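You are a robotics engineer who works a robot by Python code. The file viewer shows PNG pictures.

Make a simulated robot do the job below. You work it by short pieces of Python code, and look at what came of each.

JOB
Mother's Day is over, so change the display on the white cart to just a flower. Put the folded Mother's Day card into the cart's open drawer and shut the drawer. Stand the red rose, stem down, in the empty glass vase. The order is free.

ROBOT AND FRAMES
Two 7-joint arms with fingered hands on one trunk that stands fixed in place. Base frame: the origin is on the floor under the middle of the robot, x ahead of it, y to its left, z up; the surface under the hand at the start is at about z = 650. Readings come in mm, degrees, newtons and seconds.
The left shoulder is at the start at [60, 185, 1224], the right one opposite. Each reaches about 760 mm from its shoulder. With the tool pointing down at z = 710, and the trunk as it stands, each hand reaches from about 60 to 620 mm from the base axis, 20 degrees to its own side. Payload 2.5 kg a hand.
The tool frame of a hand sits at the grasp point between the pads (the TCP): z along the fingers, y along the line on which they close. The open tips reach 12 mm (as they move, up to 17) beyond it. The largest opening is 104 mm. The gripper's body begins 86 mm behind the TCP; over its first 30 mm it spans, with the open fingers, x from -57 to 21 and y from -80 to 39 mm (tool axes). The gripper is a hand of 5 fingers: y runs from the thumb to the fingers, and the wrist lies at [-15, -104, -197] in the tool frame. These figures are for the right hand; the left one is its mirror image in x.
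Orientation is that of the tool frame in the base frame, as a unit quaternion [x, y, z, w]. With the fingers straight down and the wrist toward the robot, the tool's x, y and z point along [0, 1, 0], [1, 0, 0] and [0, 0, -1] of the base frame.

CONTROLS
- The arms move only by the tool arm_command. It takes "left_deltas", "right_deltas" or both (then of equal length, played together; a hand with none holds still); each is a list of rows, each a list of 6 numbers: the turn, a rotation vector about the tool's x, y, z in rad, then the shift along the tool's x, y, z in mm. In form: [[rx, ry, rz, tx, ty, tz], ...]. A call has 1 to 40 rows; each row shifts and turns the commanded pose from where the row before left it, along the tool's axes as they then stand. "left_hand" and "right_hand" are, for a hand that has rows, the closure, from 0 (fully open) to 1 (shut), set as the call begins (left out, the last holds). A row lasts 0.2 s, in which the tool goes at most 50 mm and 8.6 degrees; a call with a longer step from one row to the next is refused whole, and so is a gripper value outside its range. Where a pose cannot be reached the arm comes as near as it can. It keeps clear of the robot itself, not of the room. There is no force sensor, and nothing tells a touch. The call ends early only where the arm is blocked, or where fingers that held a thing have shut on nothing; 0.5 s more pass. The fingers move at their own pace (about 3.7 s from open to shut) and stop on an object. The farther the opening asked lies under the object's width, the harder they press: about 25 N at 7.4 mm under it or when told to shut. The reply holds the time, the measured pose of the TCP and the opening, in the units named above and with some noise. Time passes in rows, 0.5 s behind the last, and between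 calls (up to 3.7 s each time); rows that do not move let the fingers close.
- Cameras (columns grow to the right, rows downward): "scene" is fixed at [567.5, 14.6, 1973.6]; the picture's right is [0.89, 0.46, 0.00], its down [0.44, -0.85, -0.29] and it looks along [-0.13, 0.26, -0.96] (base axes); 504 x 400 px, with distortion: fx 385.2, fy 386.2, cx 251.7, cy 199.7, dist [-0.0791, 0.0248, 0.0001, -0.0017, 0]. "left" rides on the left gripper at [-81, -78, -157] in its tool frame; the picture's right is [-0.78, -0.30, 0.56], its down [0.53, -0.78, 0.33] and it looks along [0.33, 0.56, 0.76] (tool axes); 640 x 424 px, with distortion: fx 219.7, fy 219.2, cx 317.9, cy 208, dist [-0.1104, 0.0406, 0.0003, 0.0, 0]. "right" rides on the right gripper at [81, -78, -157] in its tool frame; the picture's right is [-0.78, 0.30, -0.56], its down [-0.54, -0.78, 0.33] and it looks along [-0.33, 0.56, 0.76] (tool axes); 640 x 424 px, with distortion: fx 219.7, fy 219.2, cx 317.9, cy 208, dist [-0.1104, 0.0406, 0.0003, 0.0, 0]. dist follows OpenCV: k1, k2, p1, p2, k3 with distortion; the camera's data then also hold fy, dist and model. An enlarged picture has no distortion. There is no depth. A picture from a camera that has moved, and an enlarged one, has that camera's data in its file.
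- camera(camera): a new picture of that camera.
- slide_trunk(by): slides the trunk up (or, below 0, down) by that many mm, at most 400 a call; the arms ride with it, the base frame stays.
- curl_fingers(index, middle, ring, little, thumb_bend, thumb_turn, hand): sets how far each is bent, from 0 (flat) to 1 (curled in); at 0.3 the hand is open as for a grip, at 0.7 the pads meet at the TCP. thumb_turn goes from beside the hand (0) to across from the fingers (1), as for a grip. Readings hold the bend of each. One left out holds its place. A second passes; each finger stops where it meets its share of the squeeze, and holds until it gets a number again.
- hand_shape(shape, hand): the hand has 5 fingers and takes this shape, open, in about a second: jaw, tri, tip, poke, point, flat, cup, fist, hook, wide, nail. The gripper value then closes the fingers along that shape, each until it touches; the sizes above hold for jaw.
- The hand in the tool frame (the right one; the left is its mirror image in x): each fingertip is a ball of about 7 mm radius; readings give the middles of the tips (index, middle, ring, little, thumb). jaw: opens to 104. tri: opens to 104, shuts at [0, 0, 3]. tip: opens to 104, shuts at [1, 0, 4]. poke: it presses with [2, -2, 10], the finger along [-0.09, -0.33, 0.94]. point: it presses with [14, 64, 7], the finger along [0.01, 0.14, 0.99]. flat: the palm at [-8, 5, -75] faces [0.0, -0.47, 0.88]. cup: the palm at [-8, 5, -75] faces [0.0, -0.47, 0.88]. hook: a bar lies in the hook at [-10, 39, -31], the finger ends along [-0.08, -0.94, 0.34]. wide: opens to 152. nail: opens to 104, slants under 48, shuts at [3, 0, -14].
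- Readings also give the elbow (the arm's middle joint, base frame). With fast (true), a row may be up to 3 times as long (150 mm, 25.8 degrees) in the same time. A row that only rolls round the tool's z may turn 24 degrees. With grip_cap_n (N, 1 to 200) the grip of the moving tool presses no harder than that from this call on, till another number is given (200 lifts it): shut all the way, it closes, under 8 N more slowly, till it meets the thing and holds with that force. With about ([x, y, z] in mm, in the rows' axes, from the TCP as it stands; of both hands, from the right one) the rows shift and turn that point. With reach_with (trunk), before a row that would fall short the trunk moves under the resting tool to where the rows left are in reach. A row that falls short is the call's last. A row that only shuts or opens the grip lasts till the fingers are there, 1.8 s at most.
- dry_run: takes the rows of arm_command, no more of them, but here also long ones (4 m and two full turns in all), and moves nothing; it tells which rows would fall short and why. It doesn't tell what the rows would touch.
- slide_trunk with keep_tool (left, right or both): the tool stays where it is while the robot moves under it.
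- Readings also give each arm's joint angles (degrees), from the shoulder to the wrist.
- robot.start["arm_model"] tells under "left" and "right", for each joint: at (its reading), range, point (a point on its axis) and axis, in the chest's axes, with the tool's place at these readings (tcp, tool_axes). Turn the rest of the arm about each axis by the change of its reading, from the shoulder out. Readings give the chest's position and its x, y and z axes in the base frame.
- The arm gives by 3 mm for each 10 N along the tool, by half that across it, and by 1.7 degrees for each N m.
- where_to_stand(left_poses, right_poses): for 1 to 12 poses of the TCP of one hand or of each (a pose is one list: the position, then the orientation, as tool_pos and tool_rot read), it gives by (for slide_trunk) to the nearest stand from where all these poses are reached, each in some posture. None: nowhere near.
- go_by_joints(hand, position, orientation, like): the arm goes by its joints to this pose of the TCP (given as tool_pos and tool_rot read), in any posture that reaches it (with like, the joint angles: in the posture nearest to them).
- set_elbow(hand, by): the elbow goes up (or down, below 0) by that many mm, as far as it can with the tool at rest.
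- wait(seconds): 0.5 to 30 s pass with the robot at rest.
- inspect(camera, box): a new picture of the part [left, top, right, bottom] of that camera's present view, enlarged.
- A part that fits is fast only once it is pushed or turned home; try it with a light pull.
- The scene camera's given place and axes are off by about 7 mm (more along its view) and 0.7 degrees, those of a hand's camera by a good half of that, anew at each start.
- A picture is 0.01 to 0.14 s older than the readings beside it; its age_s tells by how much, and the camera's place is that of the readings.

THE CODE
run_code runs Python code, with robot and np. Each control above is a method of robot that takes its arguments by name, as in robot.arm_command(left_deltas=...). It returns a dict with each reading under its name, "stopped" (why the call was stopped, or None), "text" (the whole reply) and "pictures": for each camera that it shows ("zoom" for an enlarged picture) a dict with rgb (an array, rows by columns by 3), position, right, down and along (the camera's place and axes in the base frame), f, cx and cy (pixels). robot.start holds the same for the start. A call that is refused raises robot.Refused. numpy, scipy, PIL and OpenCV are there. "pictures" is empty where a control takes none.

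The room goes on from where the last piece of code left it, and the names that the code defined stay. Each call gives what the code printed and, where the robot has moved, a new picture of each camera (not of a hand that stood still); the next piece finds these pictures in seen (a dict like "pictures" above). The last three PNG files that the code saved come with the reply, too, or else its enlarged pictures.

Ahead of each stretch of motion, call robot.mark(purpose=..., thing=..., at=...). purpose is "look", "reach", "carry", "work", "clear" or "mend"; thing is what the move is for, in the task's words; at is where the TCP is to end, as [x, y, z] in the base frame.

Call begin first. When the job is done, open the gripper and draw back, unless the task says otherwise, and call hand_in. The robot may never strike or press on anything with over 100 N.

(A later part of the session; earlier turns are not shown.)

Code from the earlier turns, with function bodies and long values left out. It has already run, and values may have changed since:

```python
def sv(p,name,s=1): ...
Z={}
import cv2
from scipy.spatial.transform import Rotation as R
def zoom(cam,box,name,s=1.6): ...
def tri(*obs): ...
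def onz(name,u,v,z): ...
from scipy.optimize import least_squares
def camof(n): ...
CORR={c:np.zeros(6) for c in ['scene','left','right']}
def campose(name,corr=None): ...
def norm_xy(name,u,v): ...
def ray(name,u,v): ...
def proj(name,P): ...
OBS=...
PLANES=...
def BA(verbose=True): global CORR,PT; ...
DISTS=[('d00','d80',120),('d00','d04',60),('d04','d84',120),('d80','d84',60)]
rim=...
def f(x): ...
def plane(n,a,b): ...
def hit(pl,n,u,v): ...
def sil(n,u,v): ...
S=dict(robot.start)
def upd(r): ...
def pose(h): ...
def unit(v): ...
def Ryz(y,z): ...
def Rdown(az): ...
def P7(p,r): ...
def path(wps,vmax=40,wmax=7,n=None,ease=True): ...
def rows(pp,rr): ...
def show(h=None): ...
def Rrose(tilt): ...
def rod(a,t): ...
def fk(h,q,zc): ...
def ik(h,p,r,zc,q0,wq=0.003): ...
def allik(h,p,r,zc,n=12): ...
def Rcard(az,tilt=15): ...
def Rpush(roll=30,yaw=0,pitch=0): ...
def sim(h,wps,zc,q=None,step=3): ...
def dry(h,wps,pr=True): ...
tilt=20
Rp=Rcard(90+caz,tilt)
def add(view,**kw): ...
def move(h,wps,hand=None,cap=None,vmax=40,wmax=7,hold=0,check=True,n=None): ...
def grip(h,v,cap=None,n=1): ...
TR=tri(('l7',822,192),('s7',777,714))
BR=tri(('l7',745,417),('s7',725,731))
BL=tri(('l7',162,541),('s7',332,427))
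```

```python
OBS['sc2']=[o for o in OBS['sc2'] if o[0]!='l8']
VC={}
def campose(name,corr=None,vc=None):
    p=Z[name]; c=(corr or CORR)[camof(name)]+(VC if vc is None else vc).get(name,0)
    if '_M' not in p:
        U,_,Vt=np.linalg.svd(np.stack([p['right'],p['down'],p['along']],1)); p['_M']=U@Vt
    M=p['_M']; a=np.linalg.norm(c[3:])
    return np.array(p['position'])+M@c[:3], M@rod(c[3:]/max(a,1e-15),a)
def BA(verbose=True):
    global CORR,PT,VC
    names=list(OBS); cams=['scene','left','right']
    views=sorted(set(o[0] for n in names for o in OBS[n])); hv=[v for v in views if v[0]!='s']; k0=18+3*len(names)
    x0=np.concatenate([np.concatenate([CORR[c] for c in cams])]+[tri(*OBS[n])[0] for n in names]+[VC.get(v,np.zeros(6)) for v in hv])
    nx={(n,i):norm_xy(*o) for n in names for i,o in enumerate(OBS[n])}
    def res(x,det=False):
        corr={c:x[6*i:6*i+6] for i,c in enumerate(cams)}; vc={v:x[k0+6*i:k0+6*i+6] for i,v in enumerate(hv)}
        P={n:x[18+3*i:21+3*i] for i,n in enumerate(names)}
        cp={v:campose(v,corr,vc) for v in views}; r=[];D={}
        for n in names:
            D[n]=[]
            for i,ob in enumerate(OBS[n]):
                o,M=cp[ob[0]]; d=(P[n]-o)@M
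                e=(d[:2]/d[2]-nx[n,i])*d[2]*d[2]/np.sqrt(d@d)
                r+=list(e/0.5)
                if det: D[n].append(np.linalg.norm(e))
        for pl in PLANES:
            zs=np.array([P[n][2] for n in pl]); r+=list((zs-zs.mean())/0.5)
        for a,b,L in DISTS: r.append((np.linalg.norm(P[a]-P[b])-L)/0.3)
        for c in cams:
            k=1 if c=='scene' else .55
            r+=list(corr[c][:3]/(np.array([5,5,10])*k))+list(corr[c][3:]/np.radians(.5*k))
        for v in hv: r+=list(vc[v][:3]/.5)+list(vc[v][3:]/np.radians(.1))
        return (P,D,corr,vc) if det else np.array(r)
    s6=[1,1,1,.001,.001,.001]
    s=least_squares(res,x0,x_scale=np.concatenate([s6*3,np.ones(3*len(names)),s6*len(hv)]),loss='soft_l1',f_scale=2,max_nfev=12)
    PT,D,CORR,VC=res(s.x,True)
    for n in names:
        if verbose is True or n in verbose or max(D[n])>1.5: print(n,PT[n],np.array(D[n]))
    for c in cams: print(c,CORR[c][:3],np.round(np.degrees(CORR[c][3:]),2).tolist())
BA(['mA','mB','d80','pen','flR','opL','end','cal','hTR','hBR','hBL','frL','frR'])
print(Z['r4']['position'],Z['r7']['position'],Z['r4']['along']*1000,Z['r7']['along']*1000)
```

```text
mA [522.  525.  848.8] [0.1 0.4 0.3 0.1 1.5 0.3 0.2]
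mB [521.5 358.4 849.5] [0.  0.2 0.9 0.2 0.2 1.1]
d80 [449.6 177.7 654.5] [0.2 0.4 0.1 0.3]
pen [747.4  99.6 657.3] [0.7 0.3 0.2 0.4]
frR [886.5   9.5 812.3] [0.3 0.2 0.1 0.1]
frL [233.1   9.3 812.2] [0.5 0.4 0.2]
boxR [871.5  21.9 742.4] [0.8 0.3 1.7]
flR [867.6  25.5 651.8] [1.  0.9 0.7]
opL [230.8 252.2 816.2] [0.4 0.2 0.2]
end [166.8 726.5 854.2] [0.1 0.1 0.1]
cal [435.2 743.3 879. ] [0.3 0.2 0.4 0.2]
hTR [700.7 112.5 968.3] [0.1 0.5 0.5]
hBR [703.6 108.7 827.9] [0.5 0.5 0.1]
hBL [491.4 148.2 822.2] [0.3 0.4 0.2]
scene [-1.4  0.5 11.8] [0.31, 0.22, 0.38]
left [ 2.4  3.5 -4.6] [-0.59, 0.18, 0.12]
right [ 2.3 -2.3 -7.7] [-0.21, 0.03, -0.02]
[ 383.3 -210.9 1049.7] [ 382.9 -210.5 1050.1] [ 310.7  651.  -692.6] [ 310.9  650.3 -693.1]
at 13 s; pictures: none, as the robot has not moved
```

```python
upd(robot.slide_trunk(by=-155)); show()
p,r=pose('left')
move('left',[(np.array([p[0]+3,p[1]+2,775.5]),R.from_euler('y',1.5,degrees=True)*r)],vmax=15)
zoom('left',[230,150,520,340],'l9',1.8)
zoom('scene',[200,200,350,320],'s9',2)
```

```text
t 15.7 stopped None chest [-1.3, -1.0, 1068.5]
left [597.2, 130.1, 792.9] [0.002, 0.985, 0.003, 0.17] w 0.1 q [82.6, 6.7, -99.9, 53.0, 52.7, -94.6, 146.2] elbow [326.8, 199.7, 1027.7]
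    tri [0.71, 0.7, 1.0, 1.0, 0.69, 1.0] [[-7.5, 2.9, 3.3], [9.2, 6.8, 4.4], [25.5, -3.4, -65.4], [37.0, -6.3, -70.7], [-0.1, -9.0, 2.7]]
right [410.0, -75.8, 763.5] [0.663, 0.384, 0.319, -0.557] w 104.0 q [63.3, 63.0, -110.2, 105.5, -119.7, -11.3, -70.1] elbow [181.6, -417.9, 1003.0]
    jaw [0.3, 0.3, 0.3, 0.3, 0.3, 0.97] [[5.5, 58.1, 3.7], [-11.0, 59.0, 3.8], [-28.5, 59.2, 0.0], [-43.5, 57.5, -19.0], [-0.1, -59.2, 2.1]]
t 16.9 stopped None chest [-1.4, -1.0, 1068.4]
left [600.4, 133.1, 773.4] [0.001, 0.987, 0.003, 0.159] w 0.2 q [80.3, 4.6, -100.1, 47.3, 52.2, -92.1, 143.9] elbow [322.7, 187.9, 1021.4]
    tri [0.71, 0.7, 1.0, 1.0, 0.69, 1.0] [[-7.5, 2.9, 3.3], [9.2, 6.8, 4.4], [25.5, -3.4, -65.4], [37.0, -6.3, -70.7], [-0.1, -9.0, 2.7]]
rows 4 err [ 0.2  1.  -2.1] [0.  0.2 0.1]
at 17 s; pictures: scene, right, left, l9.png, s9.png
```

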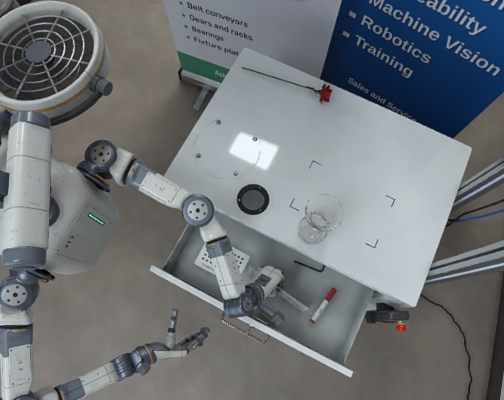

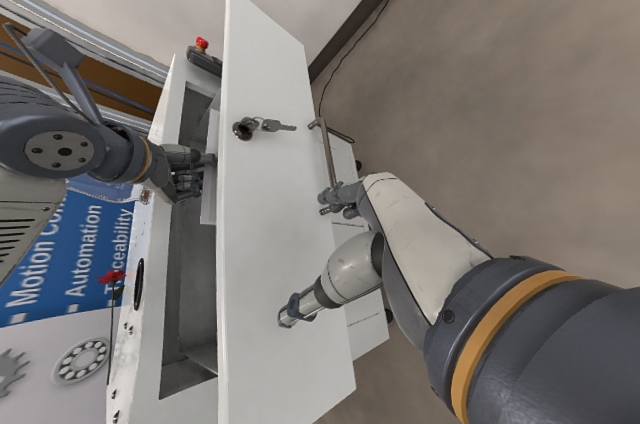

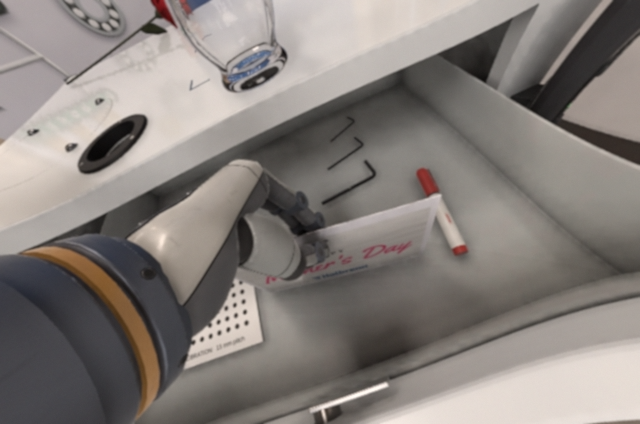

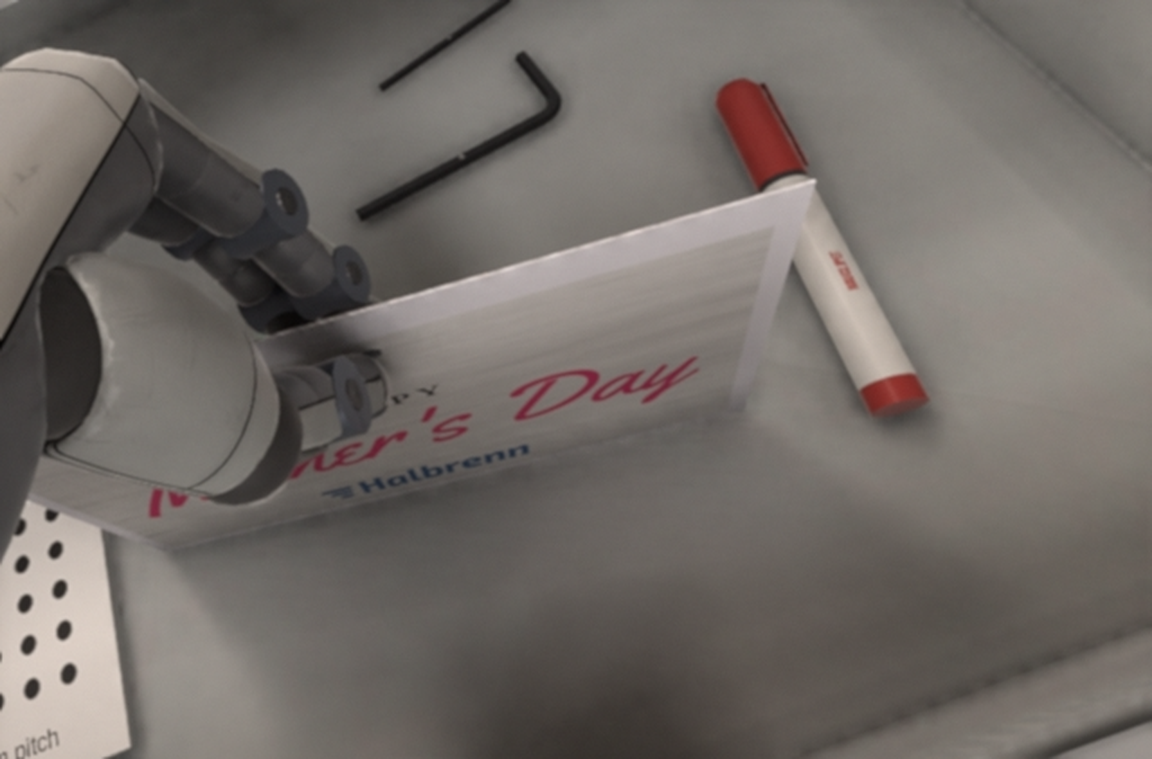

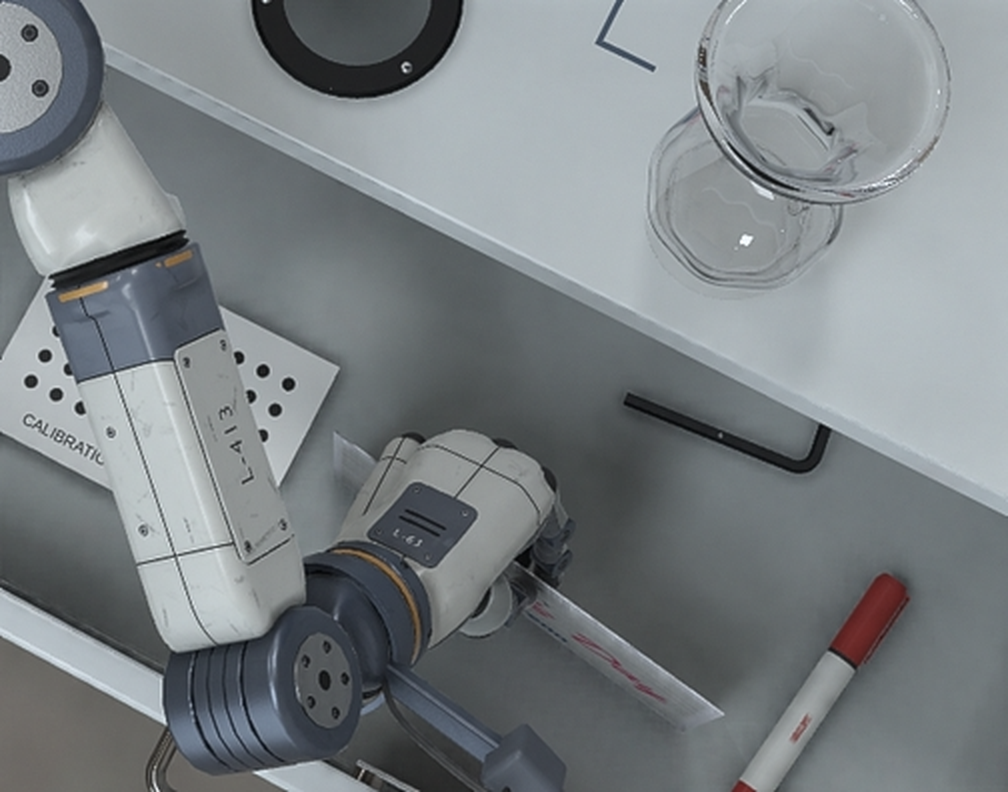

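```python
robot.mark(purpose='clear',thing="folded Mother's Day card",at=[590,135,880])
grip('left',0.66)
zoom('left',[230,150,520,340],'l10',1.8)
zoom('scene',[225,240,335,325],'s10',2)
```

```text
t 18.6 stopped None chest [-1.4, -1.0, 1068.4]
left [600.5, 133.1, 773.4] [0.001, 0.987, 0.003, 0.161] w 35.5 q [80.3, 4.6, -100.1, 47.3, 52.2, -92.1, 143.9] elbow [322.7, 187.9, 1021.4]
    tri [0.56, 0.57, 0.95, 0.97, 0.56, 1.0] [[-8.4, 24.8, 3.6], [8.9, 25.5, 3.7], [24.6, -6.3, -54.9], [37.1, -8.6, -62.0], [0.7, -25.4, 2.3]]
at 19 s; pictures: scene, left, l10.png, s10.png
```

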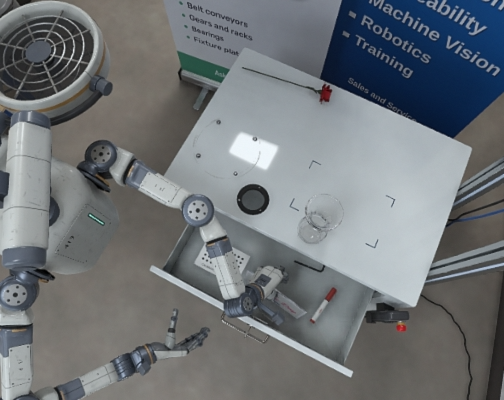

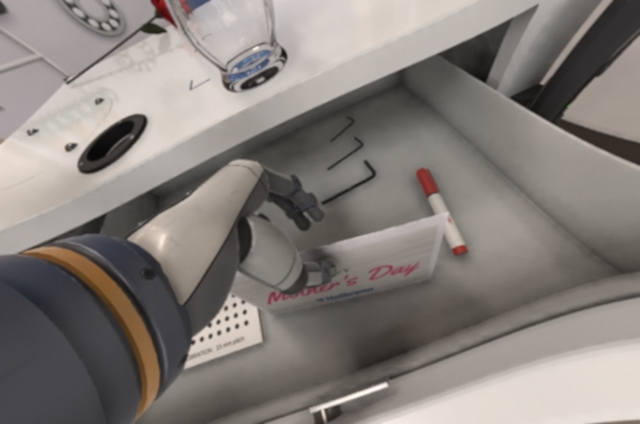

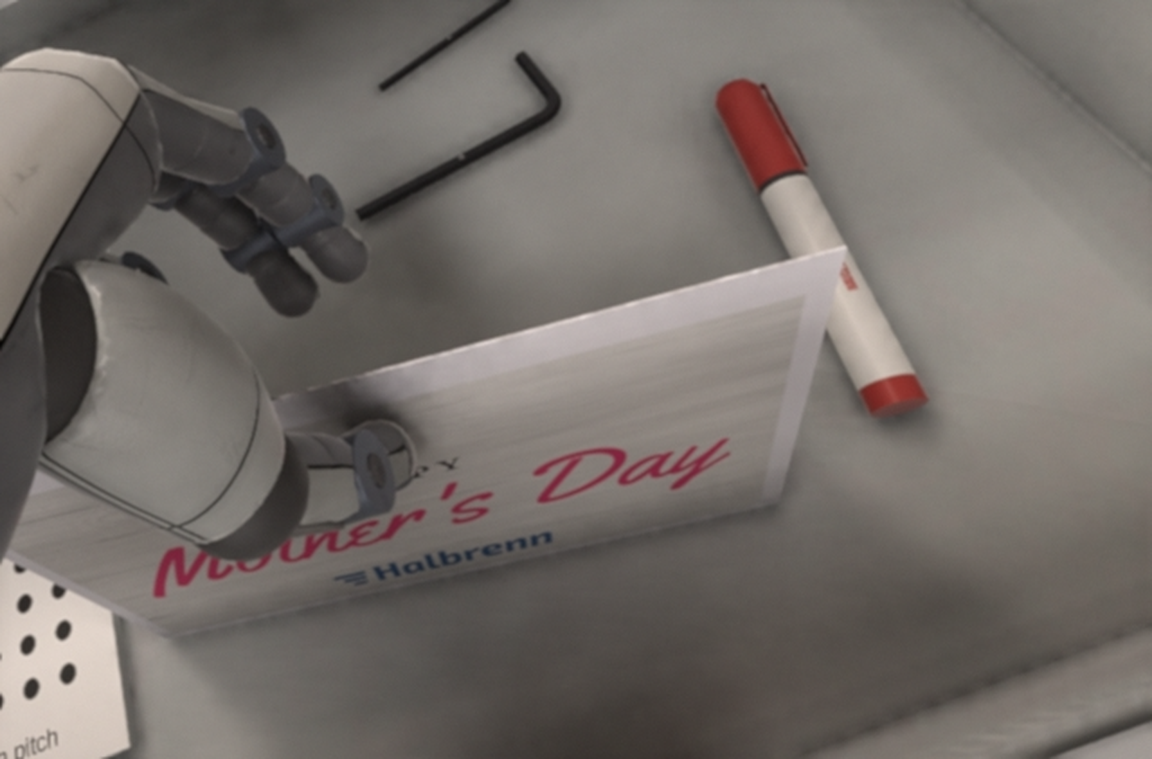

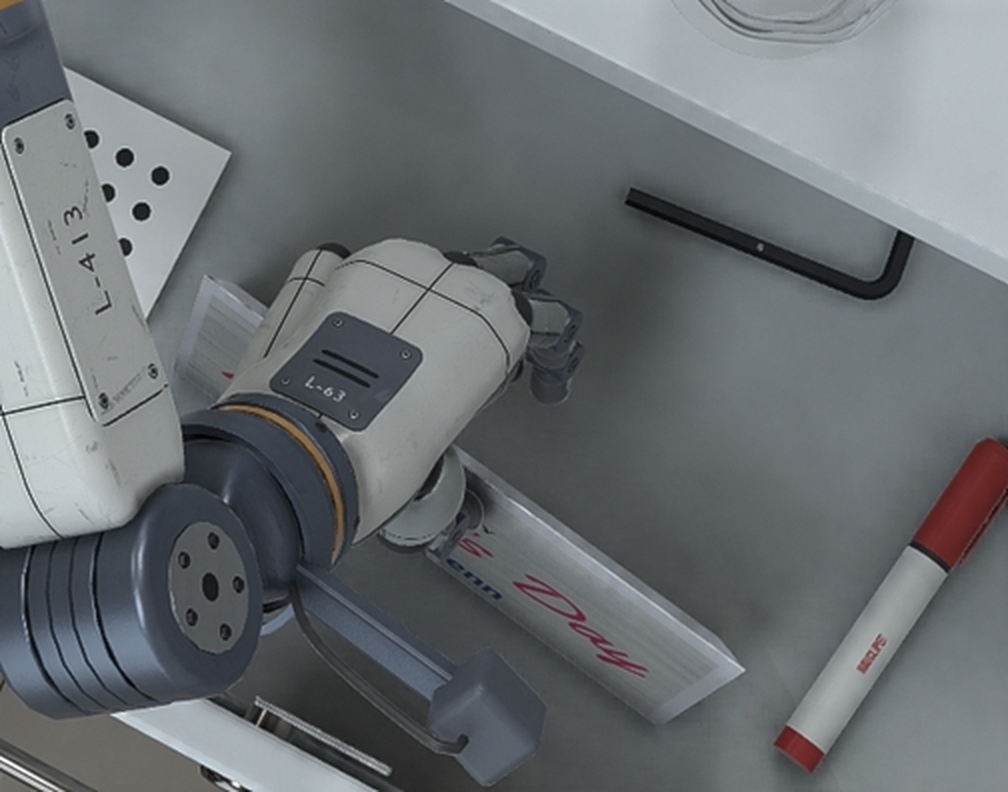

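```python
print(tri(('l10',846,246),('s10',746,670)),tri(('l10',779,505),('s10',659,725)),onz('s10',712,630,652))
# vase, with the present calibration
def f(x): return [np.linalg.norm(onz(*ob,x[2])[:2]-x[:2])-x[3] for ob in rim]
V=least_squares(f,[600,330,1040,50]).x; print('rim',V); C=V[:2]
for ob in [('r_vase',150,148),('r_vase',88,498),('r_vase',470,297),('r_vase',450,451),('r_vase',880,318),('r_vase',875,566),('r_vase',1050,363),('r_vase',1030,570),('r_vase',1000,470),('r_vase',1020,380),('l8',142,80),('l8',420,365),('l8',543,305),('l8',493,590),('l8',690,540)]: print(ob,sil(*ob))
e0=PT['end'].copy(); e1=PT['cal'].copy(); sd=unit(e1-e0); print(np.linalg.norm(e1-e0),sd*100)
print('leaf start',hit(plane('s_rose2',(68,232),(785,456)),'l_rose',525,478))
for tl in [10,14,18]:
  for pit in [0,6,12]:
    Rr=Rrose(tl)*R.from_rotvec([0,-np.radians(pit),0]); Pr=e0+sd*205-Rr.apply([0,0,2])
    w=Pr+Rr.apply([15,-104,-197])
    wl=[pose('left'),(np.array([590,128,860.]),pose('left')[1]),(np.array([470,170,930.]),Rcard(88,15)),(np.array([410,400,940.]),Rrose(tl)*R.from_rotvec([0,-np.radians(10),0])),(Pr+[0,-10,50],Rr),(Pr,Rr)]
    print(tl,pit,np.linalg.norm(w-[59,184,1068]).round(),dry('left',wl,False)[:200])
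```

```text
(array([704.2, 105.1, 787.2]), array([0.8, 0.8])) (array([700.9,  83.6, 646.8]), array([1.4, 1.4])) [703.  123.1 652. ]
rim [ 608.9  309.6 1085.9   46.4]
('r_vase', 150, 148) [  46. 1086.]
('r_vase', 88, 498) [  45.7 1085.5]
('r_vase', 470, 297) [  23.2 1018.6]
('r_vase', 450, 451) [  21.9 1017. ]
('r_vase', 880, 318) [ 41.3 913.9]
('r_vase', 875, 566) [ 42.2 902.7]
('r_vase', 1050, 363) [ 37.8 857.1]
('r_vase', 1030, 570) [ 37.9 852. ]
('r_vase', 1000, 470) [  3.4 867.1]
('r_vase', 1020, 380) [ 29.7 866. ]
('l8', 142, 80) [  44.6 1087.7]
('l8', 420, 365) [  21.8 1007.2]
('l8', 543, 305) [  21.2 1006.6]
('l8', 493, 590) [ 41.  922.6]
('l8', 690, 540) [ 42.1 901.6]
270.0662307480872 [99.4  6.2  9.2]
leaf start [391.  740.8 874.1]
10 0 507.0 every row is in reach
10 6 496.0 every row is in reach
10 12 485.0 every row is in reach
14 0 499.0 every row is in reach
14 6 487.0 every row is in reach
14 12 477.0 every row is in reach
18 0 492.0 every row is in reach
18 6 480.0 every row is in reach
18 12 470.0 every row is in reach
at 19 s; pictures: scene
```

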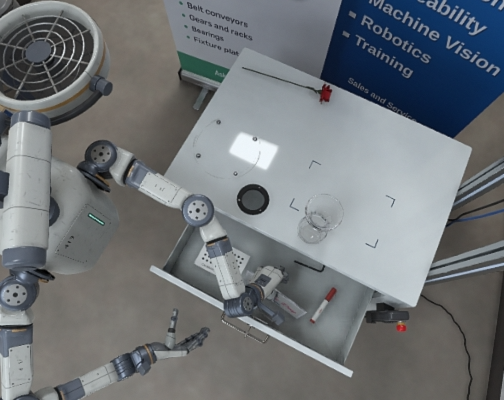

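```python
def Rgrasp(): return R.from_euler('z',6,degrees=True)*Rrose(15)
Rr=Rgrasp(); Pr=e0+sd*208-Rr.apply([0,0,2]); print(Pr,np.linalg.norm(Pr+Rr.apply([15,-104,-197])-[59,184,1068]))
p,r=pose('left')
robot.mark(purpose='reach',thing='red rose',at=[float(x) for x in Pr])
wl=[(p+[-2,-6,45],r),(p+[-25,-6,100],r),(np.array([480,170,915.]),Rcard(90,15)*R.from_rotvec([-.1,0,0])),(np.array([415,400,925.]),Rr*R.from_rotvec([0,-np.radians(10),0])),(Pr-Rr.apply([0,0,45]),Rr)]
move('left',wl,hand=0.66)
zoom('scene',[205,215,345,325],'s11',2)
zoom('left',[230,150,450,330],'l11',1.8)
```

```text
[373.4 738.9 875.2] 507.5717219012645
t 23.6 stopped None chest [-1.4, -1.0, 1069.0]
left [373.8, 727.3, 917.2] [-0.087, 0.987, 0.133, 0.033] w 35.5 q [113.3, 74.6, -123.0, 50.5, 50.1, -71.1, 86.7] elbow [143.0, 440.3, 1096.4]
    tri [0.56, 0.57, 0.95, 0.96, 0.57, 1.0] [[-8.4, 24.8, 3.6], [8.9, 25.5, 3.7], [24.6, -6.3, -54.9], [37.1, -8.6, -62.0], [0.7, -25.4, 2.3]]
rows 22 err [ 2.3  0.6 -1.3] [-0.1 -0.2 -0.2]
at 24 s; pictures: scene, left, s11.png, l11.png
```

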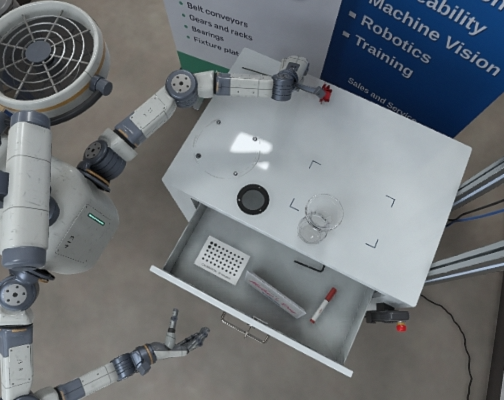

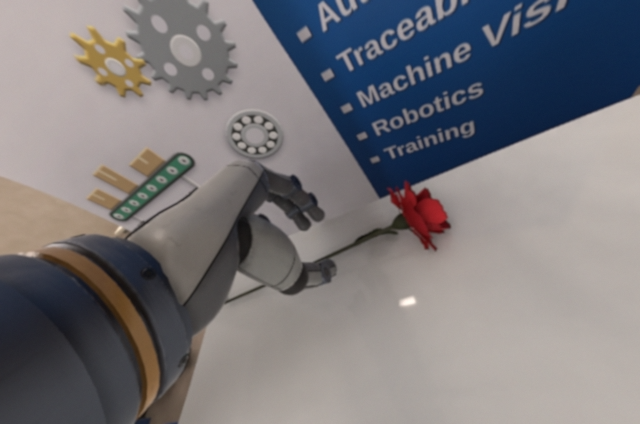

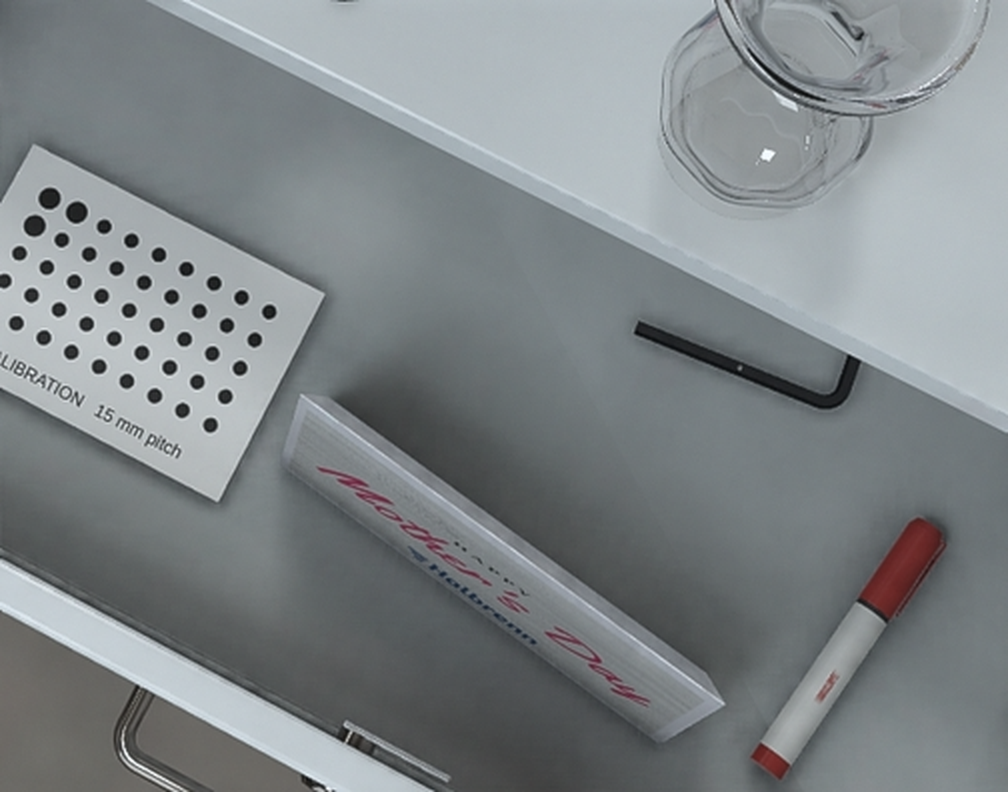

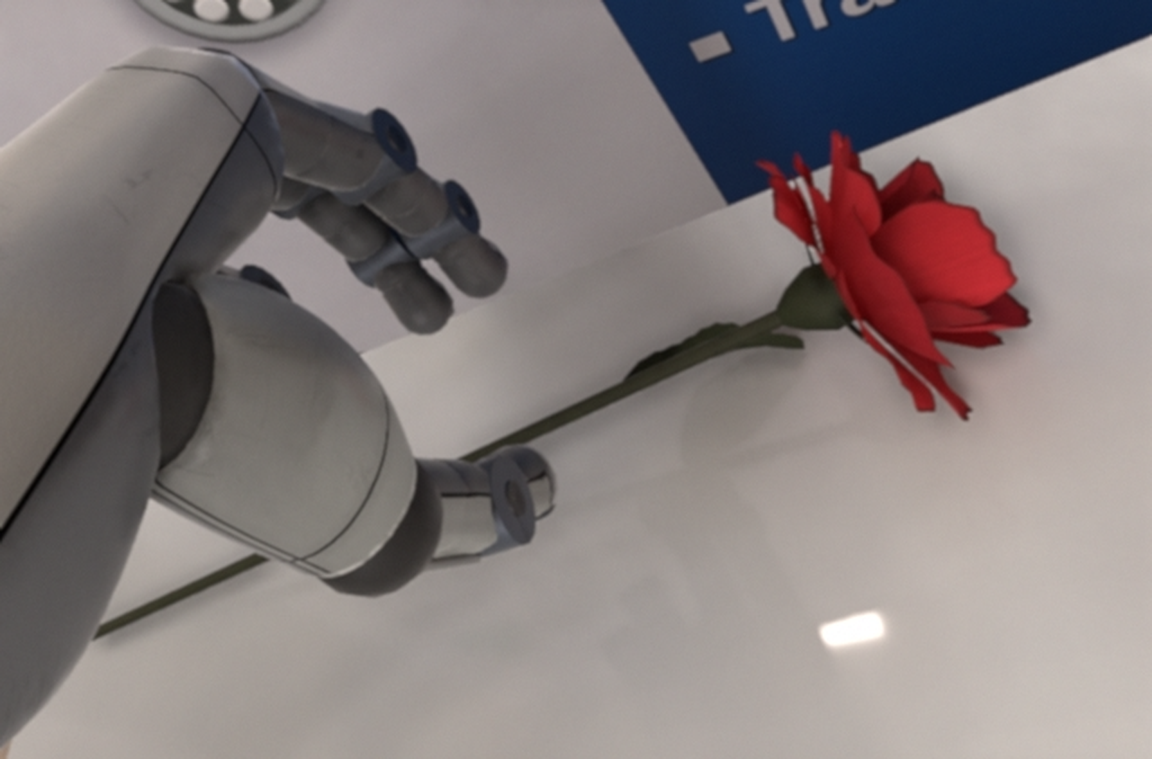

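```python
print('cal',proj('l11',PT['cal']),proj('l11',e0+sd*208),proj('l11',e0+sd*60))
p,r=pose('right')
steps=[10,18,18,15,12,10,10,12,16,20,22,22,22,22,22,20,18,15,12,9,6,4]
print(sum(steps),p[1]+sum(steps))
rw=[[0,0,0]+[float(x) for x in r.inv().apply([0,s,0])] for s in steps]
t=robot.dry_run(right_deltas=rw+rw[-3:])['text']; print(t)
if 'every row' in t:
    robot.mark(purpose='reach',thing='drawer',at=[410,10,763])
    upd(robot.hand_shape(shape='fist',hand='right')); show('right')
    robot.mark(purpose='work',thing='drawer',at=[410,264,763])
    upd(robot.arm_command(right_deltas=rw)); show('right')
    zoom('scene',[160,180,400,350],'s12',2)
    zoom('right',[120,0,420,424],'r12',1.8)
```

```text
cal [774.9 312.3] [557.4 414.2] [191.8 585.4]
335 259.9
every row is in reach
right fingertips at the last pose, as now bent (base frame): [[464.0, 277.0, 738.0], [457.0, 276.0, 723.0], [448.0, 269.0, 709.0], [439.0, 249.0, 700.0], [360.0, 286.0, 791.0]]
t 25.2 stopped None chest [-1.4, -1.0, 1069.0]
right [408.6, -75.1, 760.9] [0.663, 0.384, 0.319, -0.557] w 0.0 q [63.5, 62.8, -110.7, 105.3, -119.1, -11.6, -70.8] elbow [182.7, -417.7, 1002.6]
    fist [0.97, 0.99, 0.97, 0.96, 0.88, 0.65] [[6.0, -6.5, -54.2], [-9.8, -7.4, -56.2], [-25.7, -10.1, -58.8], [-35.8, -12.0, -59.5], [21.2, 22.4, -19.6]]
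t 30.4 stopped None chest [-1.4, -1.2, 1068.8]
right [411.2, 255.3, 761.7] [0.665, 0.382, 0.322, -0.555] w 0.0 q [68.1, -2.0, -117.0, 80.8, -13.6, -34.4, -149.6] elbow [305.6, -159.2, 960.3]
    fist [1.0, 1.0, 1.0, 1.0, 0.86, 0.85] [[5.7, -5.1, -56.5], [-9.7, -7.5, -58.2], [-24.5, -10.0, -63.7], [-37.3, -9.9, -66.3], [20.7, 17.1, -19.8]]
at 30 s; pictures: scene, right, s12.png, r12.png
```

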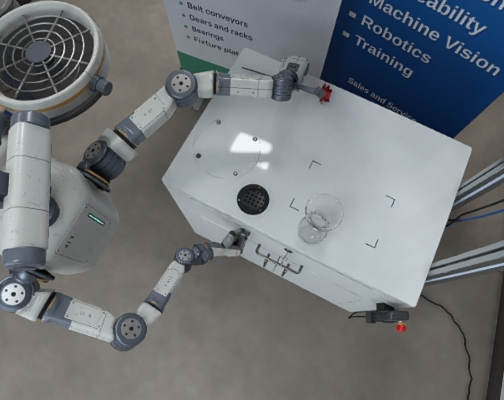

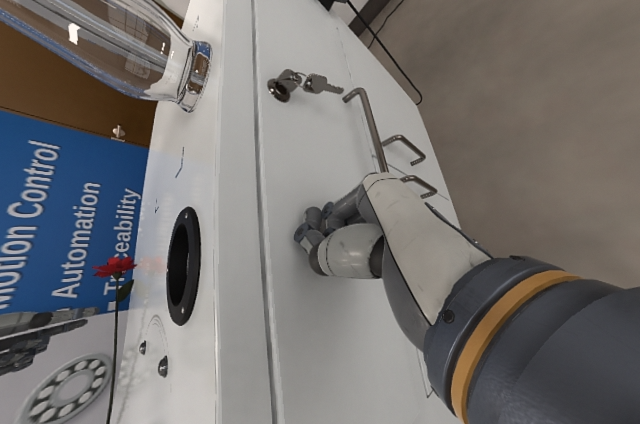

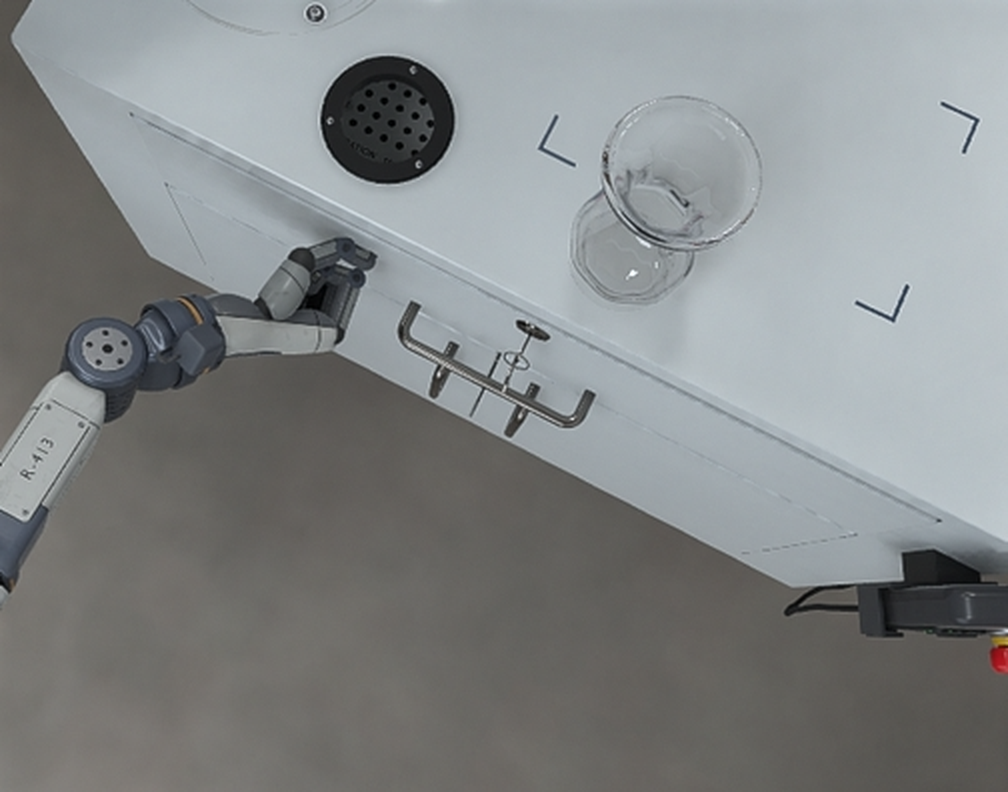

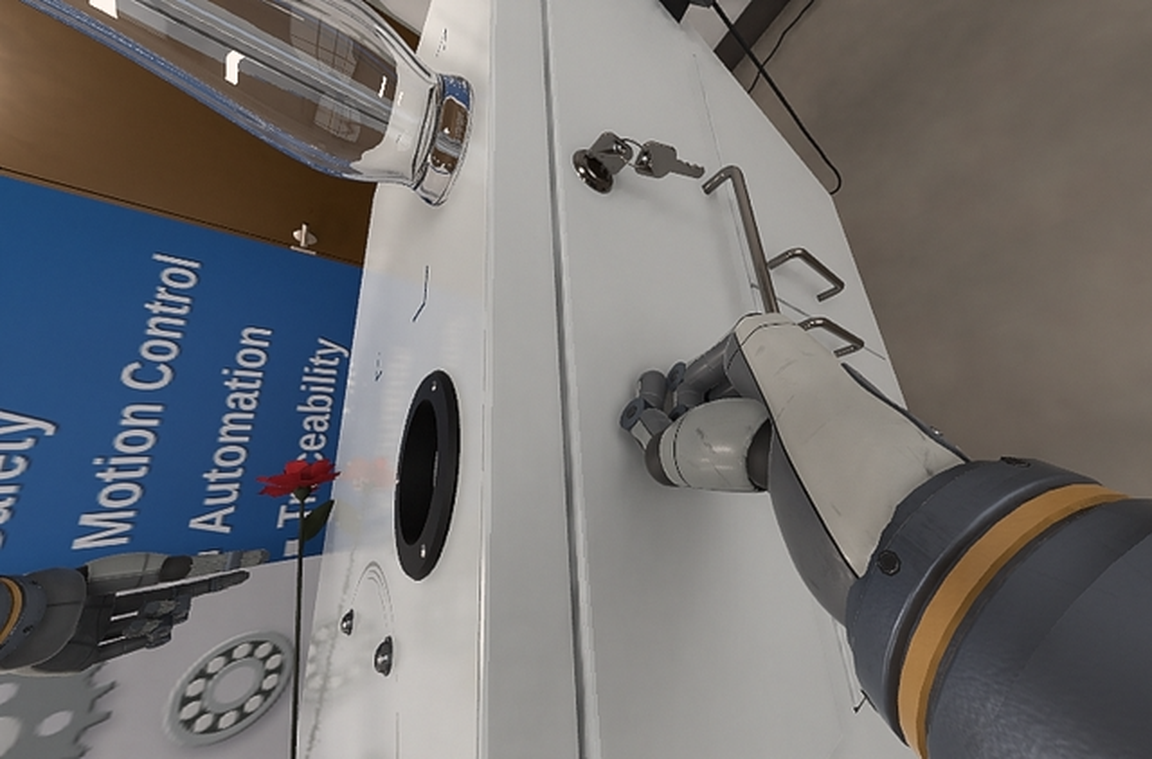

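```python
zoom('scene',[165,180,225,230],'s13',2)
zoom('scene',[245,232,315,287],'s14',2)
zoom('scene',[345,275,405,322],'s15',2)
for y in [244,248,252,256]: print(y,proj('s13',[233,y,812.2]),proj('s15',[886.5,y,812.2]))
```

```text
244 [422.7 325. ] [642.2 381.8]
248 [432.8 307.7] [650.3 361.4]
252 [442.9 290.5] [658.4 341.1]
256 [453.  273.4] [666.4 320.7]
at 30 s; pictures: s13.png, s14.png, s15.png
```

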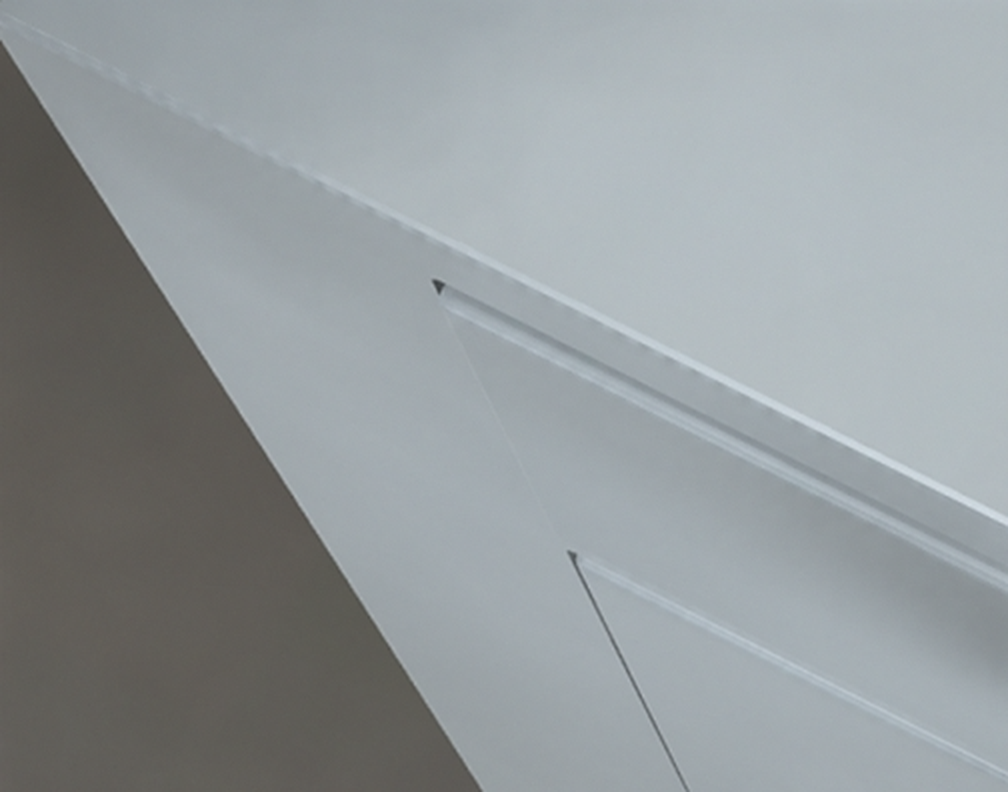

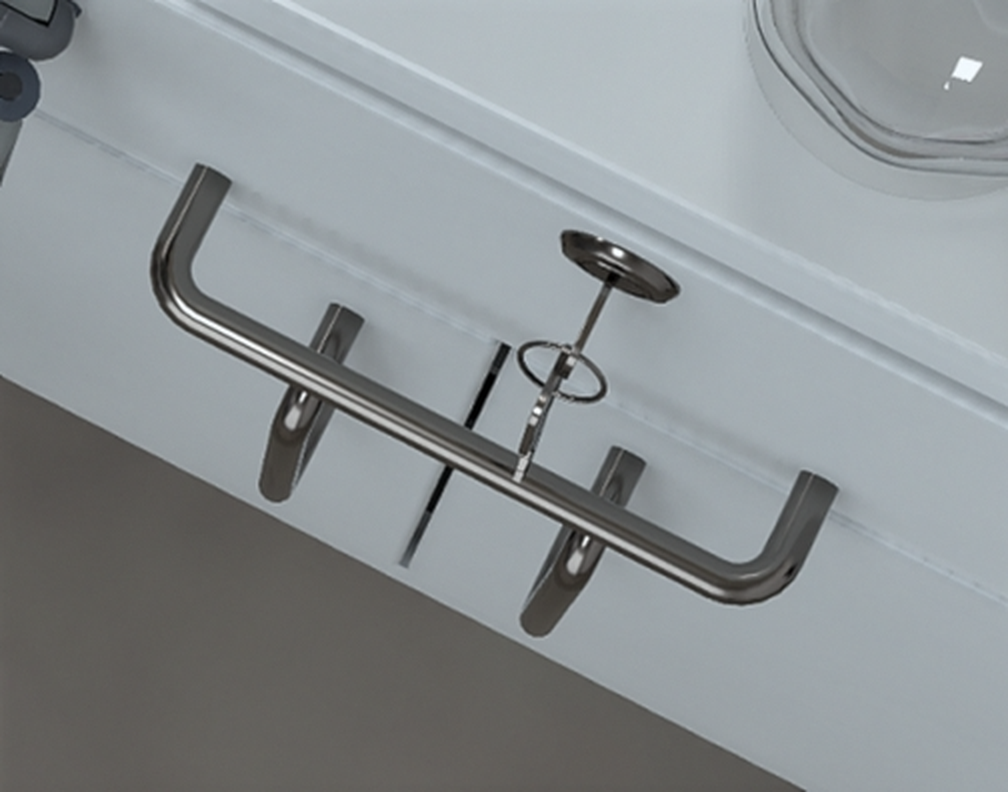

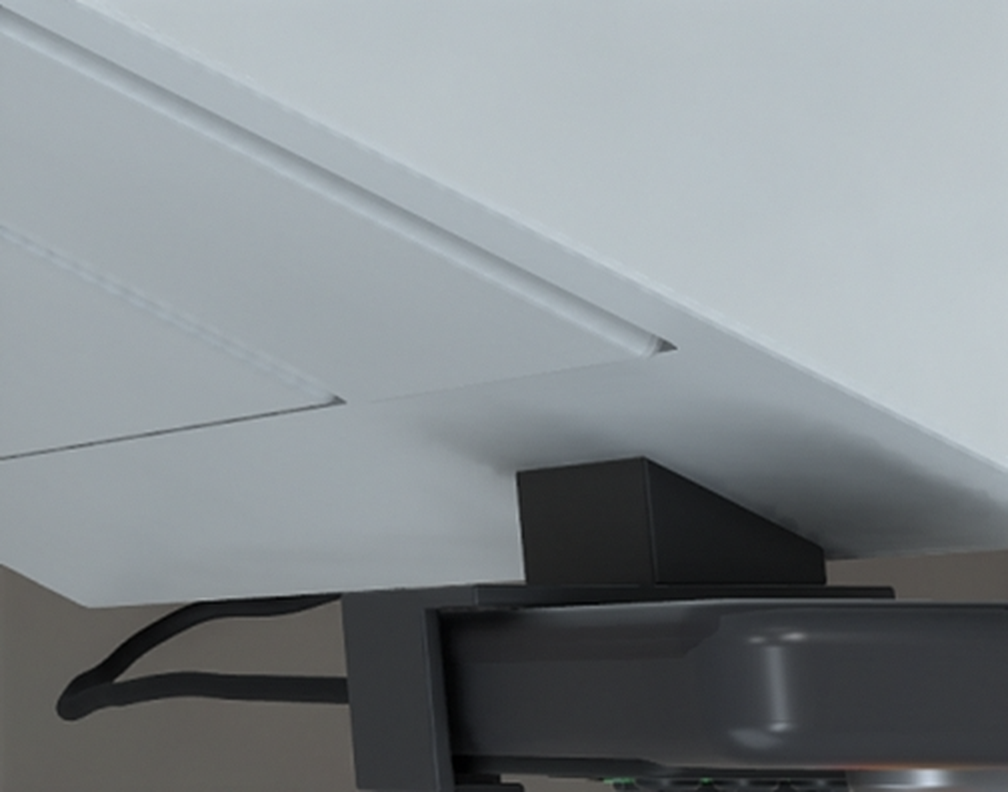

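```python
p,r=pose('right')
upd(robot.arm_command(right_deltas=[[0,0,0]+[float(x) for x in r.inv().apply([0,3,0])]])); show('right')
zoom('scene',[245,232,315,287],'s16',2)
zoom('scene',[165,180,225,230],'s17',2)
def shift(a,b,box):
    g=lambda n: cv2.cvtColor(np.asarray(Z[n]['rgb']).astype('uint8'),cv2.COLOR_RGB2GRAY).astype('float32')
    A,B=g(a),g(b); l,t,r_,b_=box
    m=cv2.matchTemplate(B,A[t:b_,l:r_],cv2.TM_CCOEFF_NORMED); j,i=np.unravel_index(m.argmax(),m.shape); return i-l,j-t,m.max()
print(shift('s14','s16',(270,108,345,155)),shift('s14','s16',(68,75,125,170)),'mm/px',1250/Z['s16']['f'])
zoom('right',[40,245,150,400],'r13',1.8)
```

```text
t 31.0 stopped None chest [-1.4, -1.4, 1068.3]
right [412.3, 258.9, 759.5] [0.665, 0.381, 0.323, -0.555] w 0.0 q [66.9, -1.9, -115.5, 80.4, -13.1, -34.2, -152.0] elbow [301.3, -159.4, 955.9]
    fist [1.0, 1.0, 1.0, 1.0, 0.86, 0.85] [[5.7, -5.1, -56.5], [-9.7, -7.5, -58.2], [-24.5, -10.0, -63.7], [-37.3, -9.9, -66.3], [20.7, 17.1, -19.8]]
(np.int64(2), np.int64(-4), np.float32(0.9898751)) (np.int64(2), np.int64(-3), np.float32(0.9793323)) mm/px 0.45524073129871073
at 31 s; pictures: scene, s16.png, s17.png, r13.png
```

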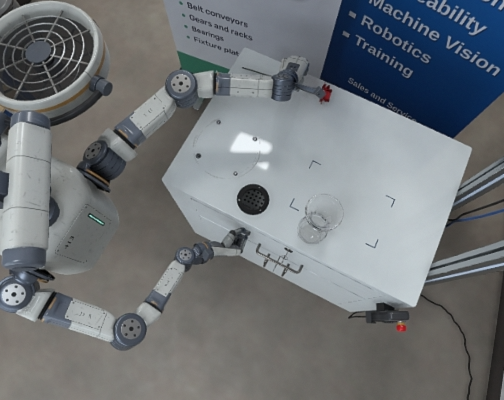

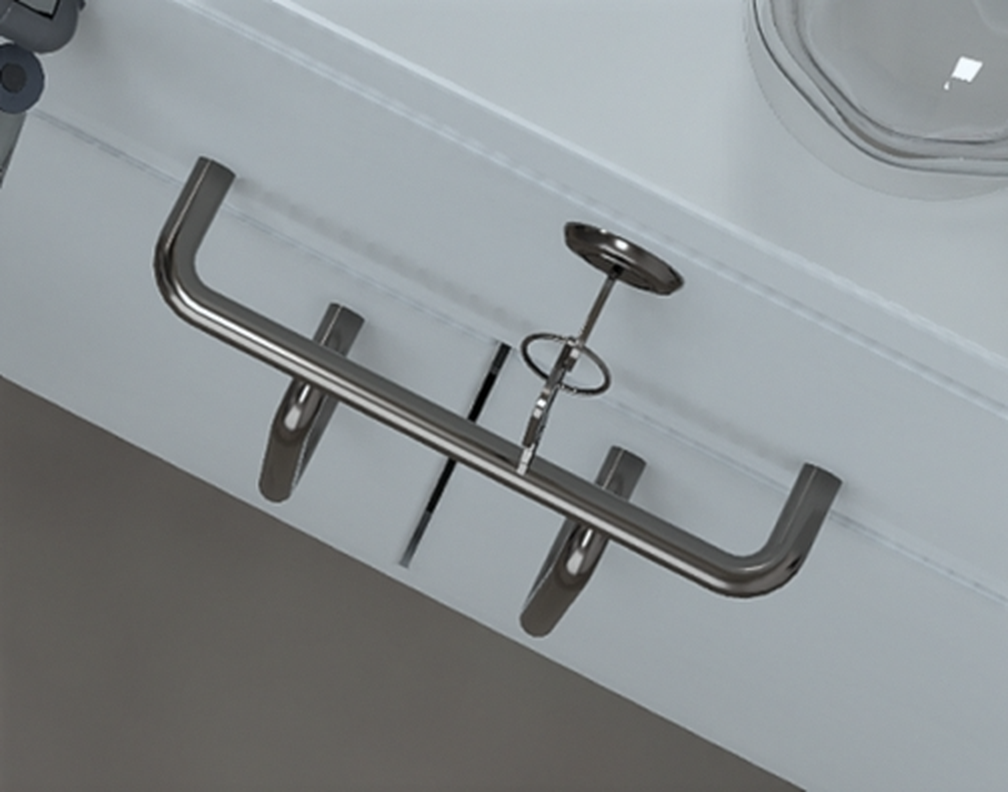

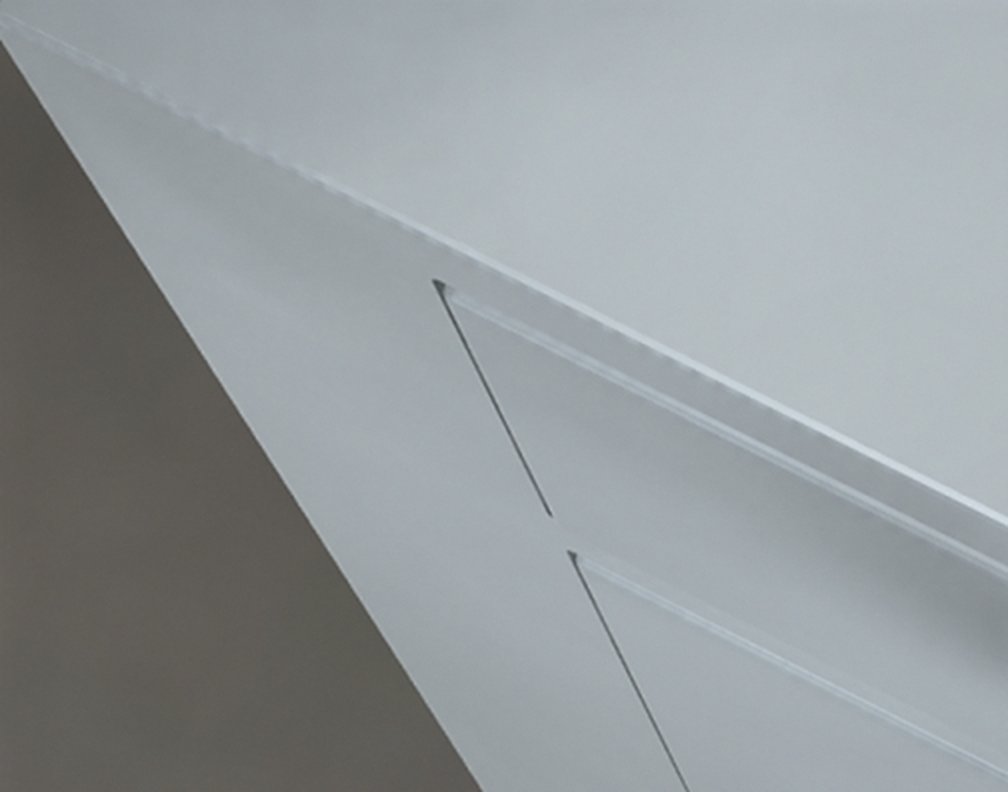

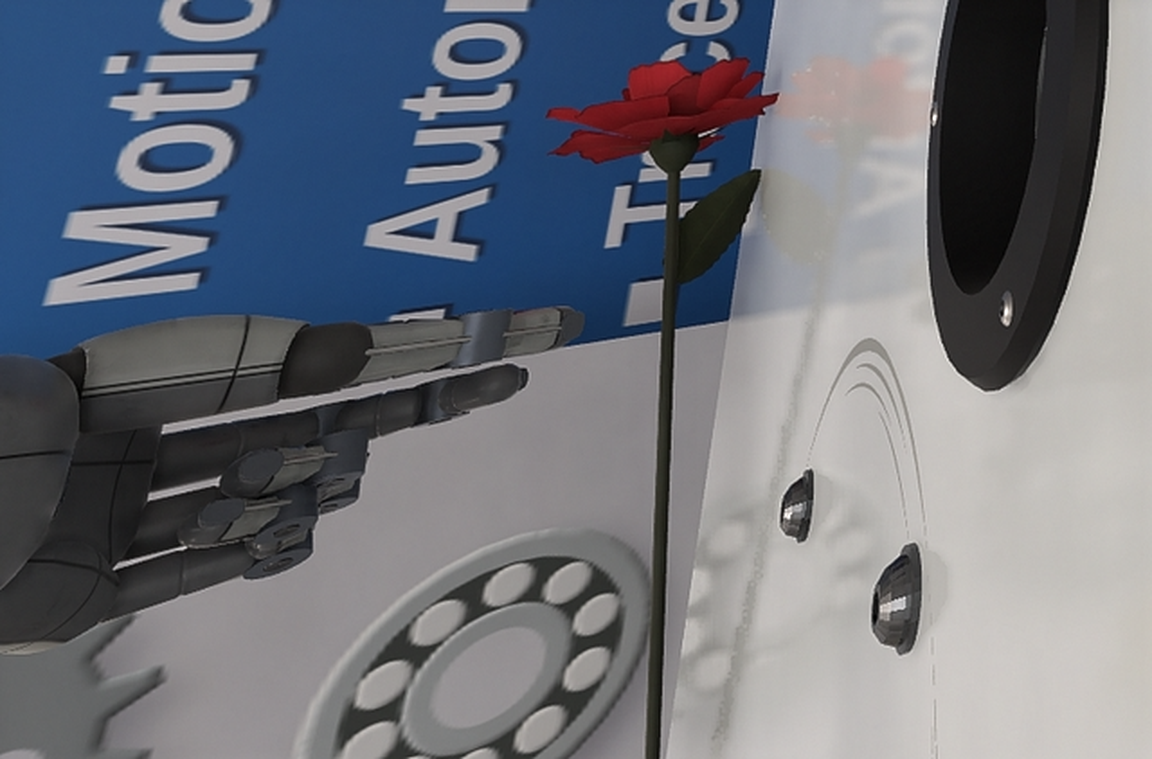

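```python
p,r=pose('left'); print(p)
for t in S['left_fingertips']: print(proj('r13',p+r.apply(t)),proj('r13',p+r.apply(np.array(t)+[0,0,7])),proj('l11',p+r.apply(t)))
print('cal',proj('r13',PT['cal']),'grasp',proj('r13',e0+sd*208),'g1',proj('r13',PT['g1']),'g3',proj('r13',PT['g3']),'sc1',proj('r13',PT['sc1']))
print(tri(('r13',673,172),('l11',779,318)))
add('r13',cal=(673,172),g1=(934,114),g3=(1005,309),sc1=(877,603)); add('l11',cal=(779,318))
BA(['mA','end','cal','g1','g3','sc1'])
print(proj('r13',PT['cal']))
for t in S['left_fingertips']: print(proj('r13',p+r.apply(t)),proj('r13',p+r.apply(np.array(t)+[0,0,7])),proj('l11',p+r.apply(t)))
```

```text
[373.  726.7 919.3]
[499.3 344. ] [525.2 339.1] [463.9 269.8]
[494.5 391.8] [520.8 386.2] [408.5 304.8]
[255.2 481. ] [291.3 472.6] [185.9 408.1]
[210.8 533.7] [249.1 524. ] [107.3 446. ]
[541.9 338.9] [568.7 333.9] [497.3 484.3]
cal [680.3 174.2] grasp [674.3 326. ] g1 [941.5 115.5] g3 [1013.6  311.3] sc1 [896.3 606.1]
(array([436.1, 739.6, 881.5]), array([0., 0.]))
mA [522.  524.8 849.2] [0.1 0.5 0.3 0.1 1.5 0.4 0.3]
g1 [412.3 369.2 853.2] [0.1 0.3 0.1 0.2 0.1]
g3 [375.7 306.2 853.3] [0.1 0.2 0.2 0.3 0.2]
sc1 [326.4 376.3 852.8] [0.2 0.2 0.3 0.2 0.5 0.8]
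boxR [871.3  22.1 742.5] [0.8 0.3 1.7]
end [167.4 725.8 855. ] [0.1 0.2 0.1]
cal [435.5 742.2 879.8] [0.2 0.1 0.5 0.2 0.1 0.4]
scene [-0.7  0.1 12.5] [0.29, 0.19, 0.39]
left [ 2.5  3.2 -4.4] [-0.6, 0.17, 0.13]
right [ 2.8 -2.1 -7.2] [-0.2, -0.02, -0.01]
[673.3 172.2]
[493.5 342.9] [519.5 338.1] [465.2 272.7]
[488.6 390.8] [515.  385.2] [409.7 307.7]
[247.5 480.1] [283.9 471.7] [186.9 412. ]
[202.8 532.9] [241.3 523.2] [108.1 450.1]
[536.  337.9] [562.9 332.8] [498.7 487.9]
at 31 s; pictures: none, as the robot has not moved
```

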